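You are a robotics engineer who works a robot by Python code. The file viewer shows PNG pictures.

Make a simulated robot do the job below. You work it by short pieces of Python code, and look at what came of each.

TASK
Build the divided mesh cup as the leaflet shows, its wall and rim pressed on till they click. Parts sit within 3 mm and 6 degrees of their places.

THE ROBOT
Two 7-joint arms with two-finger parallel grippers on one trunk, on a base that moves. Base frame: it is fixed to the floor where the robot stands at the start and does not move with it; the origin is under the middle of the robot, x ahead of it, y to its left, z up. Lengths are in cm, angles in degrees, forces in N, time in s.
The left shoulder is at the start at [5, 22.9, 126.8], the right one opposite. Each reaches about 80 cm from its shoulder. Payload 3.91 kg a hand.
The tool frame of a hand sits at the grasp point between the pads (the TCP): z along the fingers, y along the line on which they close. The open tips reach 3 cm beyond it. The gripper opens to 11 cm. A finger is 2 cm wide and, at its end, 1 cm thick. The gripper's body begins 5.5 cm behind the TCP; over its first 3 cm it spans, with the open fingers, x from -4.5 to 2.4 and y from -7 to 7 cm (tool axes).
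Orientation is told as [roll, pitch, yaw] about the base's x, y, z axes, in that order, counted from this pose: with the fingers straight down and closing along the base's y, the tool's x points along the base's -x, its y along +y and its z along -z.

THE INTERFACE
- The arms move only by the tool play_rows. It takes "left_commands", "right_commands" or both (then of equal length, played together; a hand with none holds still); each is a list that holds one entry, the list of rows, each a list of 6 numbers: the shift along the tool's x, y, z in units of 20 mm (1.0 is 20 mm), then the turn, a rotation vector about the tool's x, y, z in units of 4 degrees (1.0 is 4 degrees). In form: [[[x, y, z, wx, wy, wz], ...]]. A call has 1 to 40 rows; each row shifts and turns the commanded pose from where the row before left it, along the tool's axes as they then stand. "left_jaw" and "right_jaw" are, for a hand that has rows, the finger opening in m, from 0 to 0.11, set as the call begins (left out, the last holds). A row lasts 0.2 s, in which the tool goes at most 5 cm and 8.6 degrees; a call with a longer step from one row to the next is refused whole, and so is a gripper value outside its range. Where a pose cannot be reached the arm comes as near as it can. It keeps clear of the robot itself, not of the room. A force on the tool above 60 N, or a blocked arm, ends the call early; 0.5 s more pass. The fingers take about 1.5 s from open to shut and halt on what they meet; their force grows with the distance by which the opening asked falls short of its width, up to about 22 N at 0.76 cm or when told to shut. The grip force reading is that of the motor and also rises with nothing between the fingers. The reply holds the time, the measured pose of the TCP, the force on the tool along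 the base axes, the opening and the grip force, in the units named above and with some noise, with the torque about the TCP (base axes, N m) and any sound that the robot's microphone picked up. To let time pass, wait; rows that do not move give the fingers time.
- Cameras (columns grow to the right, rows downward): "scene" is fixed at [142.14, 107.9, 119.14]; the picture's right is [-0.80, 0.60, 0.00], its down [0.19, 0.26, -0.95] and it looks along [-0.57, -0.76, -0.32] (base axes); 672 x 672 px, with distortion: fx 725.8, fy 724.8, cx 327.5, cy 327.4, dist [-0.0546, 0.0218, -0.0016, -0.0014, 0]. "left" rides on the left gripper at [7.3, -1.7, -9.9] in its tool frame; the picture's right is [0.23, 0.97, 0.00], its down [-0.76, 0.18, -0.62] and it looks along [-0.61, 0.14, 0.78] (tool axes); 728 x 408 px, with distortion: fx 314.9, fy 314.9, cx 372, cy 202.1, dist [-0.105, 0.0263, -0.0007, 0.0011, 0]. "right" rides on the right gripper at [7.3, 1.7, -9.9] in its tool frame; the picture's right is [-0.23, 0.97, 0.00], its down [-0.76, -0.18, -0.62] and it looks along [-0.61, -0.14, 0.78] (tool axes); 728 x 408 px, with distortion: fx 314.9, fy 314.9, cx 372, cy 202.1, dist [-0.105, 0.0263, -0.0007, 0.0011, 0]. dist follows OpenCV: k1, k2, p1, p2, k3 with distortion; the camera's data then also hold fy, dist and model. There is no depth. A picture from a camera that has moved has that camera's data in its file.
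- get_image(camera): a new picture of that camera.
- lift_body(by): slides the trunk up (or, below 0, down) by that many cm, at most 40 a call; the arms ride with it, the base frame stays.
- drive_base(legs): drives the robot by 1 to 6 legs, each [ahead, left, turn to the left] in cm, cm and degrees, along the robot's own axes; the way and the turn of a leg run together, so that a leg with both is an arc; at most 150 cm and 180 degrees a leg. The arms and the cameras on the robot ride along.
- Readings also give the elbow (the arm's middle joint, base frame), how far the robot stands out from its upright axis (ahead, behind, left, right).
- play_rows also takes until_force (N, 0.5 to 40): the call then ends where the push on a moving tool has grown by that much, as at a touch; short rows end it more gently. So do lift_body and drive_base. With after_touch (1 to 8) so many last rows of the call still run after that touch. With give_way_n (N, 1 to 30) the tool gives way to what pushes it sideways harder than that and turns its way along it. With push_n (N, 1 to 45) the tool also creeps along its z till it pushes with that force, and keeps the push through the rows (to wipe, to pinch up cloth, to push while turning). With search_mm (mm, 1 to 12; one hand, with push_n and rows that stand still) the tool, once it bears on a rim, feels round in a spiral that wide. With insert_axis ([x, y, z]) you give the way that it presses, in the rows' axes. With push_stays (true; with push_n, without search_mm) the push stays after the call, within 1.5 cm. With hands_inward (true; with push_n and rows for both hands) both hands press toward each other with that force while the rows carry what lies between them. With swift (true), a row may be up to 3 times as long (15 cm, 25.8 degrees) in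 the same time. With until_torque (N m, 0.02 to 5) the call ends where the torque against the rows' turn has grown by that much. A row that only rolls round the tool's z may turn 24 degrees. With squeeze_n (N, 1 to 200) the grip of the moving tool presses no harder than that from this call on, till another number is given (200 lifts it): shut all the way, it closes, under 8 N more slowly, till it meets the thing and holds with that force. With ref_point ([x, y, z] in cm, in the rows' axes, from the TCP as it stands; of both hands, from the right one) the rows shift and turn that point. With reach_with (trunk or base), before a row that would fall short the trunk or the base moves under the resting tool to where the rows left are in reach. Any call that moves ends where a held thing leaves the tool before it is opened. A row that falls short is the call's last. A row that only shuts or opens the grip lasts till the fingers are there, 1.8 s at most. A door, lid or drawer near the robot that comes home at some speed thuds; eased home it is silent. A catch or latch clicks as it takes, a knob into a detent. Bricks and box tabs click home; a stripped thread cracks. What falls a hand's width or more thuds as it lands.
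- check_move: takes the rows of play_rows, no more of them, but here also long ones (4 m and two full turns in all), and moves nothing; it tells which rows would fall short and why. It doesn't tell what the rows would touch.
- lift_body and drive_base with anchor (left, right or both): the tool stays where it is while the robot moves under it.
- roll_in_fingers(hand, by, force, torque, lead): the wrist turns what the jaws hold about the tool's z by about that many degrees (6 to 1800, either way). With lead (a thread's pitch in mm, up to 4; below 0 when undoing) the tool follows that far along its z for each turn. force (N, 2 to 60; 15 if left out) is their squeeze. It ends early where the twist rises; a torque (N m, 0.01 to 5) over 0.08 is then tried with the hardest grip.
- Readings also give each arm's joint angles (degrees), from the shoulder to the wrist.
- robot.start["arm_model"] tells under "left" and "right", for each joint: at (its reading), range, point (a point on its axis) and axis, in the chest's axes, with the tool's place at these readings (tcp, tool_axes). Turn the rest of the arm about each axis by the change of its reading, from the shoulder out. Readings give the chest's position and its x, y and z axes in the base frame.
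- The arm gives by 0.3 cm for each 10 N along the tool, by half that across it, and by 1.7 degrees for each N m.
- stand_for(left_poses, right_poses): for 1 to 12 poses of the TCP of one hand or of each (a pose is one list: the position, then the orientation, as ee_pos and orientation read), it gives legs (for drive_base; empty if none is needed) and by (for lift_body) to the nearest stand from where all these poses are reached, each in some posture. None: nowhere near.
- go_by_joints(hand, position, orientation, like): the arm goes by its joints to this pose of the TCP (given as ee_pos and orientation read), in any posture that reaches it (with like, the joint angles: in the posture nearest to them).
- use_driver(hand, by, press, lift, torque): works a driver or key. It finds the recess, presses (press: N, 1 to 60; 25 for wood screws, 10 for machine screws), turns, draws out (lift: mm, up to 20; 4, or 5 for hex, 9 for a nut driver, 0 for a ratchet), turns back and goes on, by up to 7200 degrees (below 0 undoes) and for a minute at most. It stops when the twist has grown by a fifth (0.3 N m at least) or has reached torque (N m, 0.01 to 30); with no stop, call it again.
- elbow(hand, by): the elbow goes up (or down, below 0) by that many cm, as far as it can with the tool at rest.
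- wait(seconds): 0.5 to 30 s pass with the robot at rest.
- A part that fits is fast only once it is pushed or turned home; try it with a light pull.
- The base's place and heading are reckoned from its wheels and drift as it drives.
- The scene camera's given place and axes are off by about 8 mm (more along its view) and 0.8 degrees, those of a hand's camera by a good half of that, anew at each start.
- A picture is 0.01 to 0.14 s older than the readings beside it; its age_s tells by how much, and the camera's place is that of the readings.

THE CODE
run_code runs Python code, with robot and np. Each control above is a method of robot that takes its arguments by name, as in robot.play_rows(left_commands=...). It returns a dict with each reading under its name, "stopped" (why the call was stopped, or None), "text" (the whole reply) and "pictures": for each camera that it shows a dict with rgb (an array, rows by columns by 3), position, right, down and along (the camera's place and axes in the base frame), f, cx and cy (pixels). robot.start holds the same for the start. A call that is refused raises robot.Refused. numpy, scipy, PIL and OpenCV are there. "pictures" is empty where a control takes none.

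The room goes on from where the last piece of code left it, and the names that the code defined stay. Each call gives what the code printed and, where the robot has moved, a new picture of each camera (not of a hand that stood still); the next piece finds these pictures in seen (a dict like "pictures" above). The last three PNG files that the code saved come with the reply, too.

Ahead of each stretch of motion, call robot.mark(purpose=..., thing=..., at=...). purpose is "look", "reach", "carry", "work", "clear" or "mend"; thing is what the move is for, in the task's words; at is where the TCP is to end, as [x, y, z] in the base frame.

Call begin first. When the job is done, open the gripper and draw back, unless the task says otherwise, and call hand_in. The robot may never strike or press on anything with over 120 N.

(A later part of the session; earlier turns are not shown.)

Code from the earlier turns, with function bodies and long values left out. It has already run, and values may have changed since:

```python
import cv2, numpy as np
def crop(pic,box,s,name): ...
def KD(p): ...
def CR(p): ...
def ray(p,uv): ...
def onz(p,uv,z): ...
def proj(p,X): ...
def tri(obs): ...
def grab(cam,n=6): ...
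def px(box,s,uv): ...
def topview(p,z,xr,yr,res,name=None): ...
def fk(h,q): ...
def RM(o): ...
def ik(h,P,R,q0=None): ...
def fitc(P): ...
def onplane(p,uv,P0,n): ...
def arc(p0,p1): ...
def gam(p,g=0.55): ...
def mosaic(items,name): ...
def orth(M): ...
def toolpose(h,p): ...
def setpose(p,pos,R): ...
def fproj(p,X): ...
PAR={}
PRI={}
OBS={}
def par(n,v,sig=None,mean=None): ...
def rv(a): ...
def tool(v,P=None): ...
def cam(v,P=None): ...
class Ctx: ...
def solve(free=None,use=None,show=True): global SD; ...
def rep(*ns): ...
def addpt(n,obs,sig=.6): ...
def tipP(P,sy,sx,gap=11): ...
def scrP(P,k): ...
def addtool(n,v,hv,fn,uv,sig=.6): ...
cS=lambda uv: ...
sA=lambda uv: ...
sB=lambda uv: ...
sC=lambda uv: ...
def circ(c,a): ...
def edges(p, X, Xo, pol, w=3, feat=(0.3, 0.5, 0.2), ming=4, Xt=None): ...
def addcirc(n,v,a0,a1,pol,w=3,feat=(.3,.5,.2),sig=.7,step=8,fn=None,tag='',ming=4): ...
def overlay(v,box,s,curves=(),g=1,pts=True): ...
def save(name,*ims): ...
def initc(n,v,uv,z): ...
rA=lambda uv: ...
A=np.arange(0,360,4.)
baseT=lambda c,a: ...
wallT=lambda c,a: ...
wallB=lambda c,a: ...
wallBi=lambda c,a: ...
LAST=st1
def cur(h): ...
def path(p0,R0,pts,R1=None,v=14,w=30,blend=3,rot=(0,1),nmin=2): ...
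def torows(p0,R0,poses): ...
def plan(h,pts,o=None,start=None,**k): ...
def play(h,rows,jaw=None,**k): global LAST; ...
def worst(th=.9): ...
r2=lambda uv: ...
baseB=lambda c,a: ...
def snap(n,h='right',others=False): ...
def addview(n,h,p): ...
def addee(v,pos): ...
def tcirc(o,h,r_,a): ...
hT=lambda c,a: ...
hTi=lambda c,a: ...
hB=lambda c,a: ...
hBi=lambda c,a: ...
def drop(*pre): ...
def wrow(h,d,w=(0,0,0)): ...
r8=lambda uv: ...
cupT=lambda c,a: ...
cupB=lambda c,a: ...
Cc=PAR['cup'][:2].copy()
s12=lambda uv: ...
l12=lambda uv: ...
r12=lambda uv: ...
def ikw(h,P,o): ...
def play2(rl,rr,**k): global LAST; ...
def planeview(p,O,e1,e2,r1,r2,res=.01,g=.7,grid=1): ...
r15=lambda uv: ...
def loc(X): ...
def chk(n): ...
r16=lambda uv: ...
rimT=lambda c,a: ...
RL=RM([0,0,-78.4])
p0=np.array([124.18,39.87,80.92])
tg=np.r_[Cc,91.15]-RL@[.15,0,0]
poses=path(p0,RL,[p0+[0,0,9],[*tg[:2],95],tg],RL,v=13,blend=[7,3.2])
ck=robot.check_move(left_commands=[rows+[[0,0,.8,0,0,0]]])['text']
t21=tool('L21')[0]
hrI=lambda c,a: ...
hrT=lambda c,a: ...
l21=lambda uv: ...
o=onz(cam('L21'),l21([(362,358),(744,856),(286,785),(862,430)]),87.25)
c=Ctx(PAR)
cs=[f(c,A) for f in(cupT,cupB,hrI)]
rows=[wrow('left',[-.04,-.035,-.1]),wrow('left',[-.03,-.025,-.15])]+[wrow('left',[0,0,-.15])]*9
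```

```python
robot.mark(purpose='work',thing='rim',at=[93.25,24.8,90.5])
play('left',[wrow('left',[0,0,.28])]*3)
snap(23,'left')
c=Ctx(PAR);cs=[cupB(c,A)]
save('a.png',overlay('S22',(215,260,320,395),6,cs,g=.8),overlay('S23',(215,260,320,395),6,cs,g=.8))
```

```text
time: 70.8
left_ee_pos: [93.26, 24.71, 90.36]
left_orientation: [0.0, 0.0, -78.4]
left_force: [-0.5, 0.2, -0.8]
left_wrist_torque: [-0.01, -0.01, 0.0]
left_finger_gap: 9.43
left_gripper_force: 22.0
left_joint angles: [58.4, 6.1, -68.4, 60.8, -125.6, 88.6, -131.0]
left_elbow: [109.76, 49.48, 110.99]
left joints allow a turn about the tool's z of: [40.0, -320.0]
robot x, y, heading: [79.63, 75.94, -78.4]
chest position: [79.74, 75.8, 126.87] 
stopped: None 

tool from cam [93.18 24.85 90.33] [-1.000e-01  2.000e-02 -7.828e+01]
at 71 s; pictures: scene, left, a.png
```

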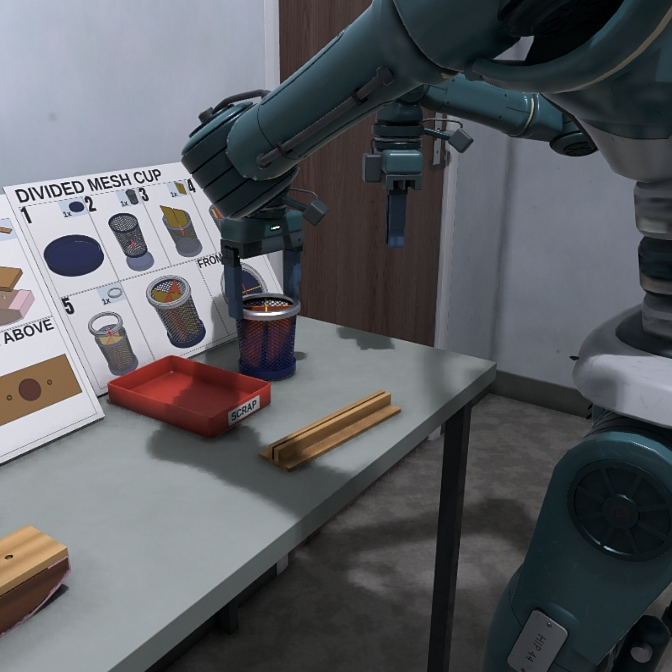

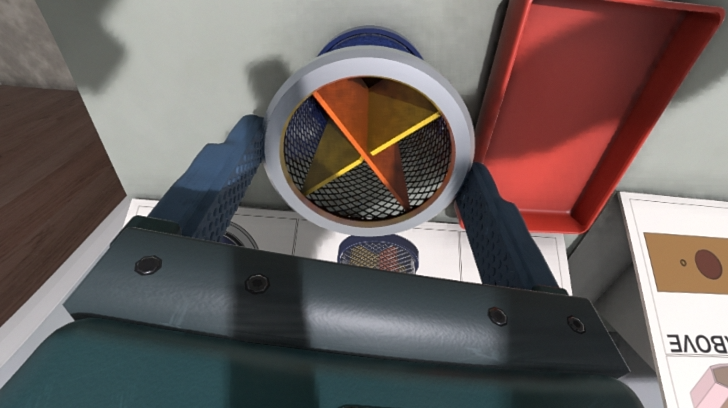

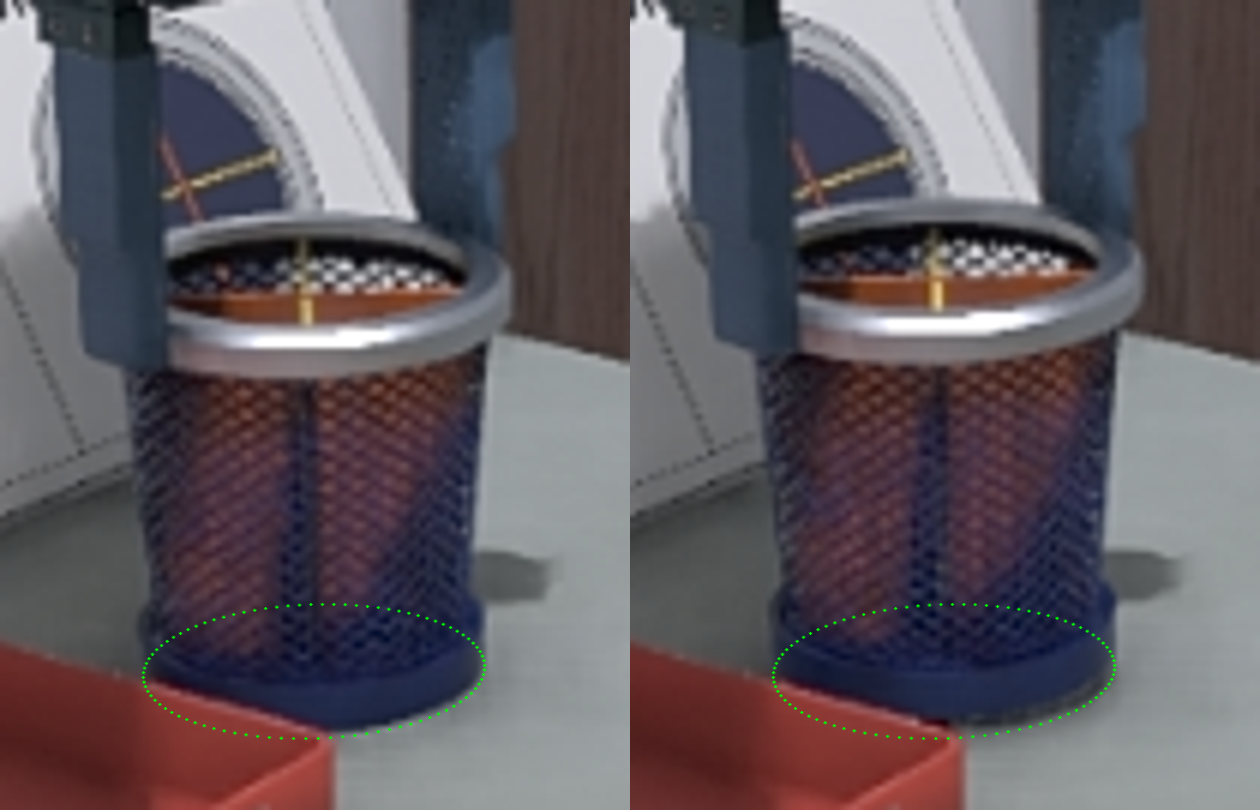

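```python
robot.mark(purpose='carry',thing='divided mesh cup',at=[93.25,24.8,89.95])
play('left',[wrow('left',[0,0,-.18]),wrow('left',[0,0,-.15]),wrow('left',[0,0,-.12])])
robot.mark(purpose='clear',thing='divided mesh cup',at=[98,33,101])
p0=cur('left')[0]
rows=[[0]*6]*3+plan('left',[p0+[0,0,6],[98,33,101]],None,v=11,blend=4)
play('left',rows,11)
snap(24,'left');addee('L24',LAST['left_ee_pos'])
save('a.png',overlay('L24',(220,30,420,230),3.6,g=.8),overlay('S24',(215,270,320,395),6,g=.8))
```

```text
time: 71.7
left_ee_pos: [93.28, 24.68, 90.06]
left_orientation: [0.0, 0.0, -78.4]
left_force: [-0.4, -0.5, -0.6]
left_wrist_torque: [-0.01, 0.01, 0.0]
left_finger_gap: 9.43
left_gripper_force: 21.8
left_joint angles: [58.3, 6.0, -68.5, 60.1, -125.7, 88.0, -131.3]
left_elbow: [110.06, 49.64, 111.25]
left joints allow a turn about the tool's z of: [40.0, -320.0]
robot x, y, heading: [79.63, 75.94, -78.4]
chest position: [79.74, 75.8, 126.88] 
stopped: None 

time: 74.6
left_ee_pos: [97.93, 33.11, 101.03]
left_orientation: [0.0, -0.1, -78.4]
left_force: [-0.3, 1.1, -1.1]
left_wrist_torque: [-0.01, 0.02, -0.01]
left_finger_gap: 10.96
left_gripper_force: 0.1
left_joint angles: [63.3, 26.3, -68.1, 97.5, -113.0, 101.5, -115.7]
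left_elbow: [119.85, 52.77, 114.75]
left joints allow a turn about the tool's z of: [60.0, -290.0]
robot x, y, heading: [79.63, 75.94, -78.4]
chest position: [79.89, 75.9, 126.84] 
stopped: None 

tool from cam [ 97.93  33.26 100.85] [-3.000e-02 -1.400e-01 -7.838e+01]
at 75 s; pictures: scene, left, a.png
```

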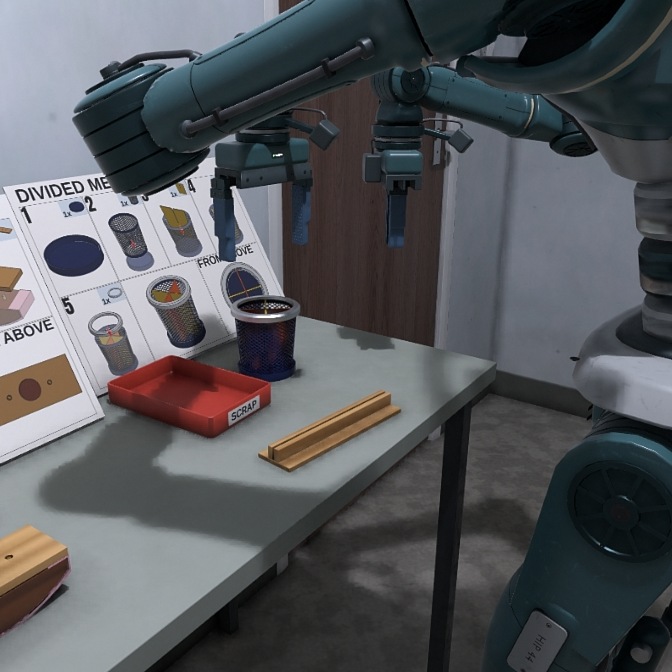

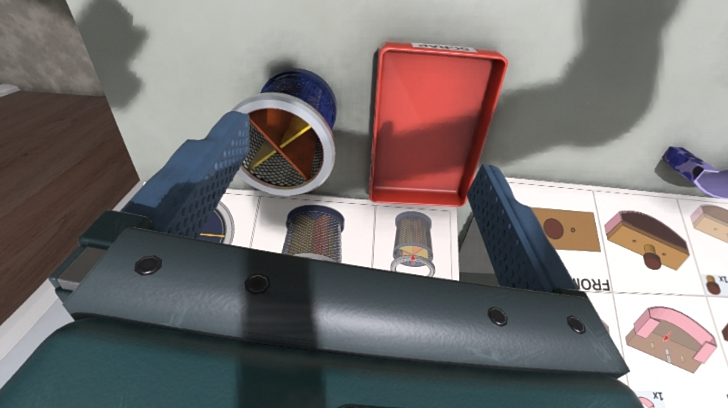

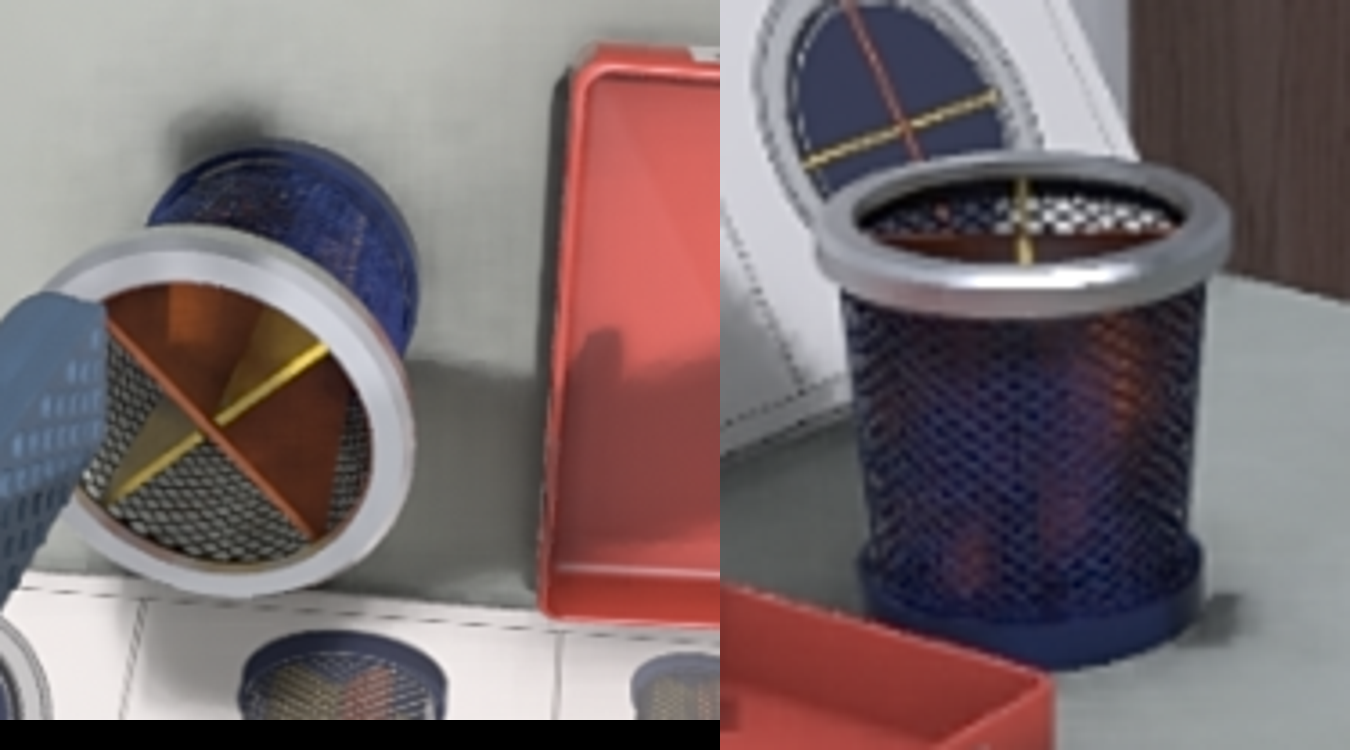

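```python
l24=lambda uv:px((220,30),3.6,uv)
PRI['nL24']=(np.zeros(6),np.array([.12]*3+[.06]*3));par('hr',[93.25,24.95,87.85,0,0],[1,1,1,3,3])
for w in(3,1.6):
    addcirc('hrI','L24',-130,140,1,w,fn=hrI,step=12,feat=(0,.3,.7));addcirc('hrI','S24',-10,130,1,w,fn=hrI,step=12,feat=(0,.3,.7))
    addcirc('cupB','L24',10,120,1,w,fn=cupB);addcirc('cupB','S24',60,130,1,w,fn=cupB)
    solve(free=['nL24','hr','cup'],use=[k for k in OBS if k.endswith(('L24','S24'))],show=w<2)
rep('hr');print('base middle',PAR['cup'][:2].round(2))
print('cross',onz(cam('L24'),l24((211,428)),87.25).round(2))
o=onz(cam('L24'),l24([(110,324),(314,537),(110,501),(326,348)]),87.25)
print('angles',np.degrees(np.arctan2(*(o[1]-o[0])[1::-1])),np.degrees(np.arctan2(*(o[3]-o[2])[1::-1])))
```

```text
{'ee:L24': 0.6, 'hrI:L24': 0.2, 'hrI:S24': 0.7, 'cupB:L24': 0.4, 'cupB:S24': 0.3}
hr [93.19  24.696 87.879 -1.238 -0.371] +- [0.06 0.07 0.05 0.49 0.7 ]
base middle [93.15 24.79]
cross [93.13 24.65 87.25]
angles -31.157814458835745 59.452262562711766
at 75 s; pictures: none, as the robot has not moved
```

Request:
hand_in()

```text
Handed in.
```

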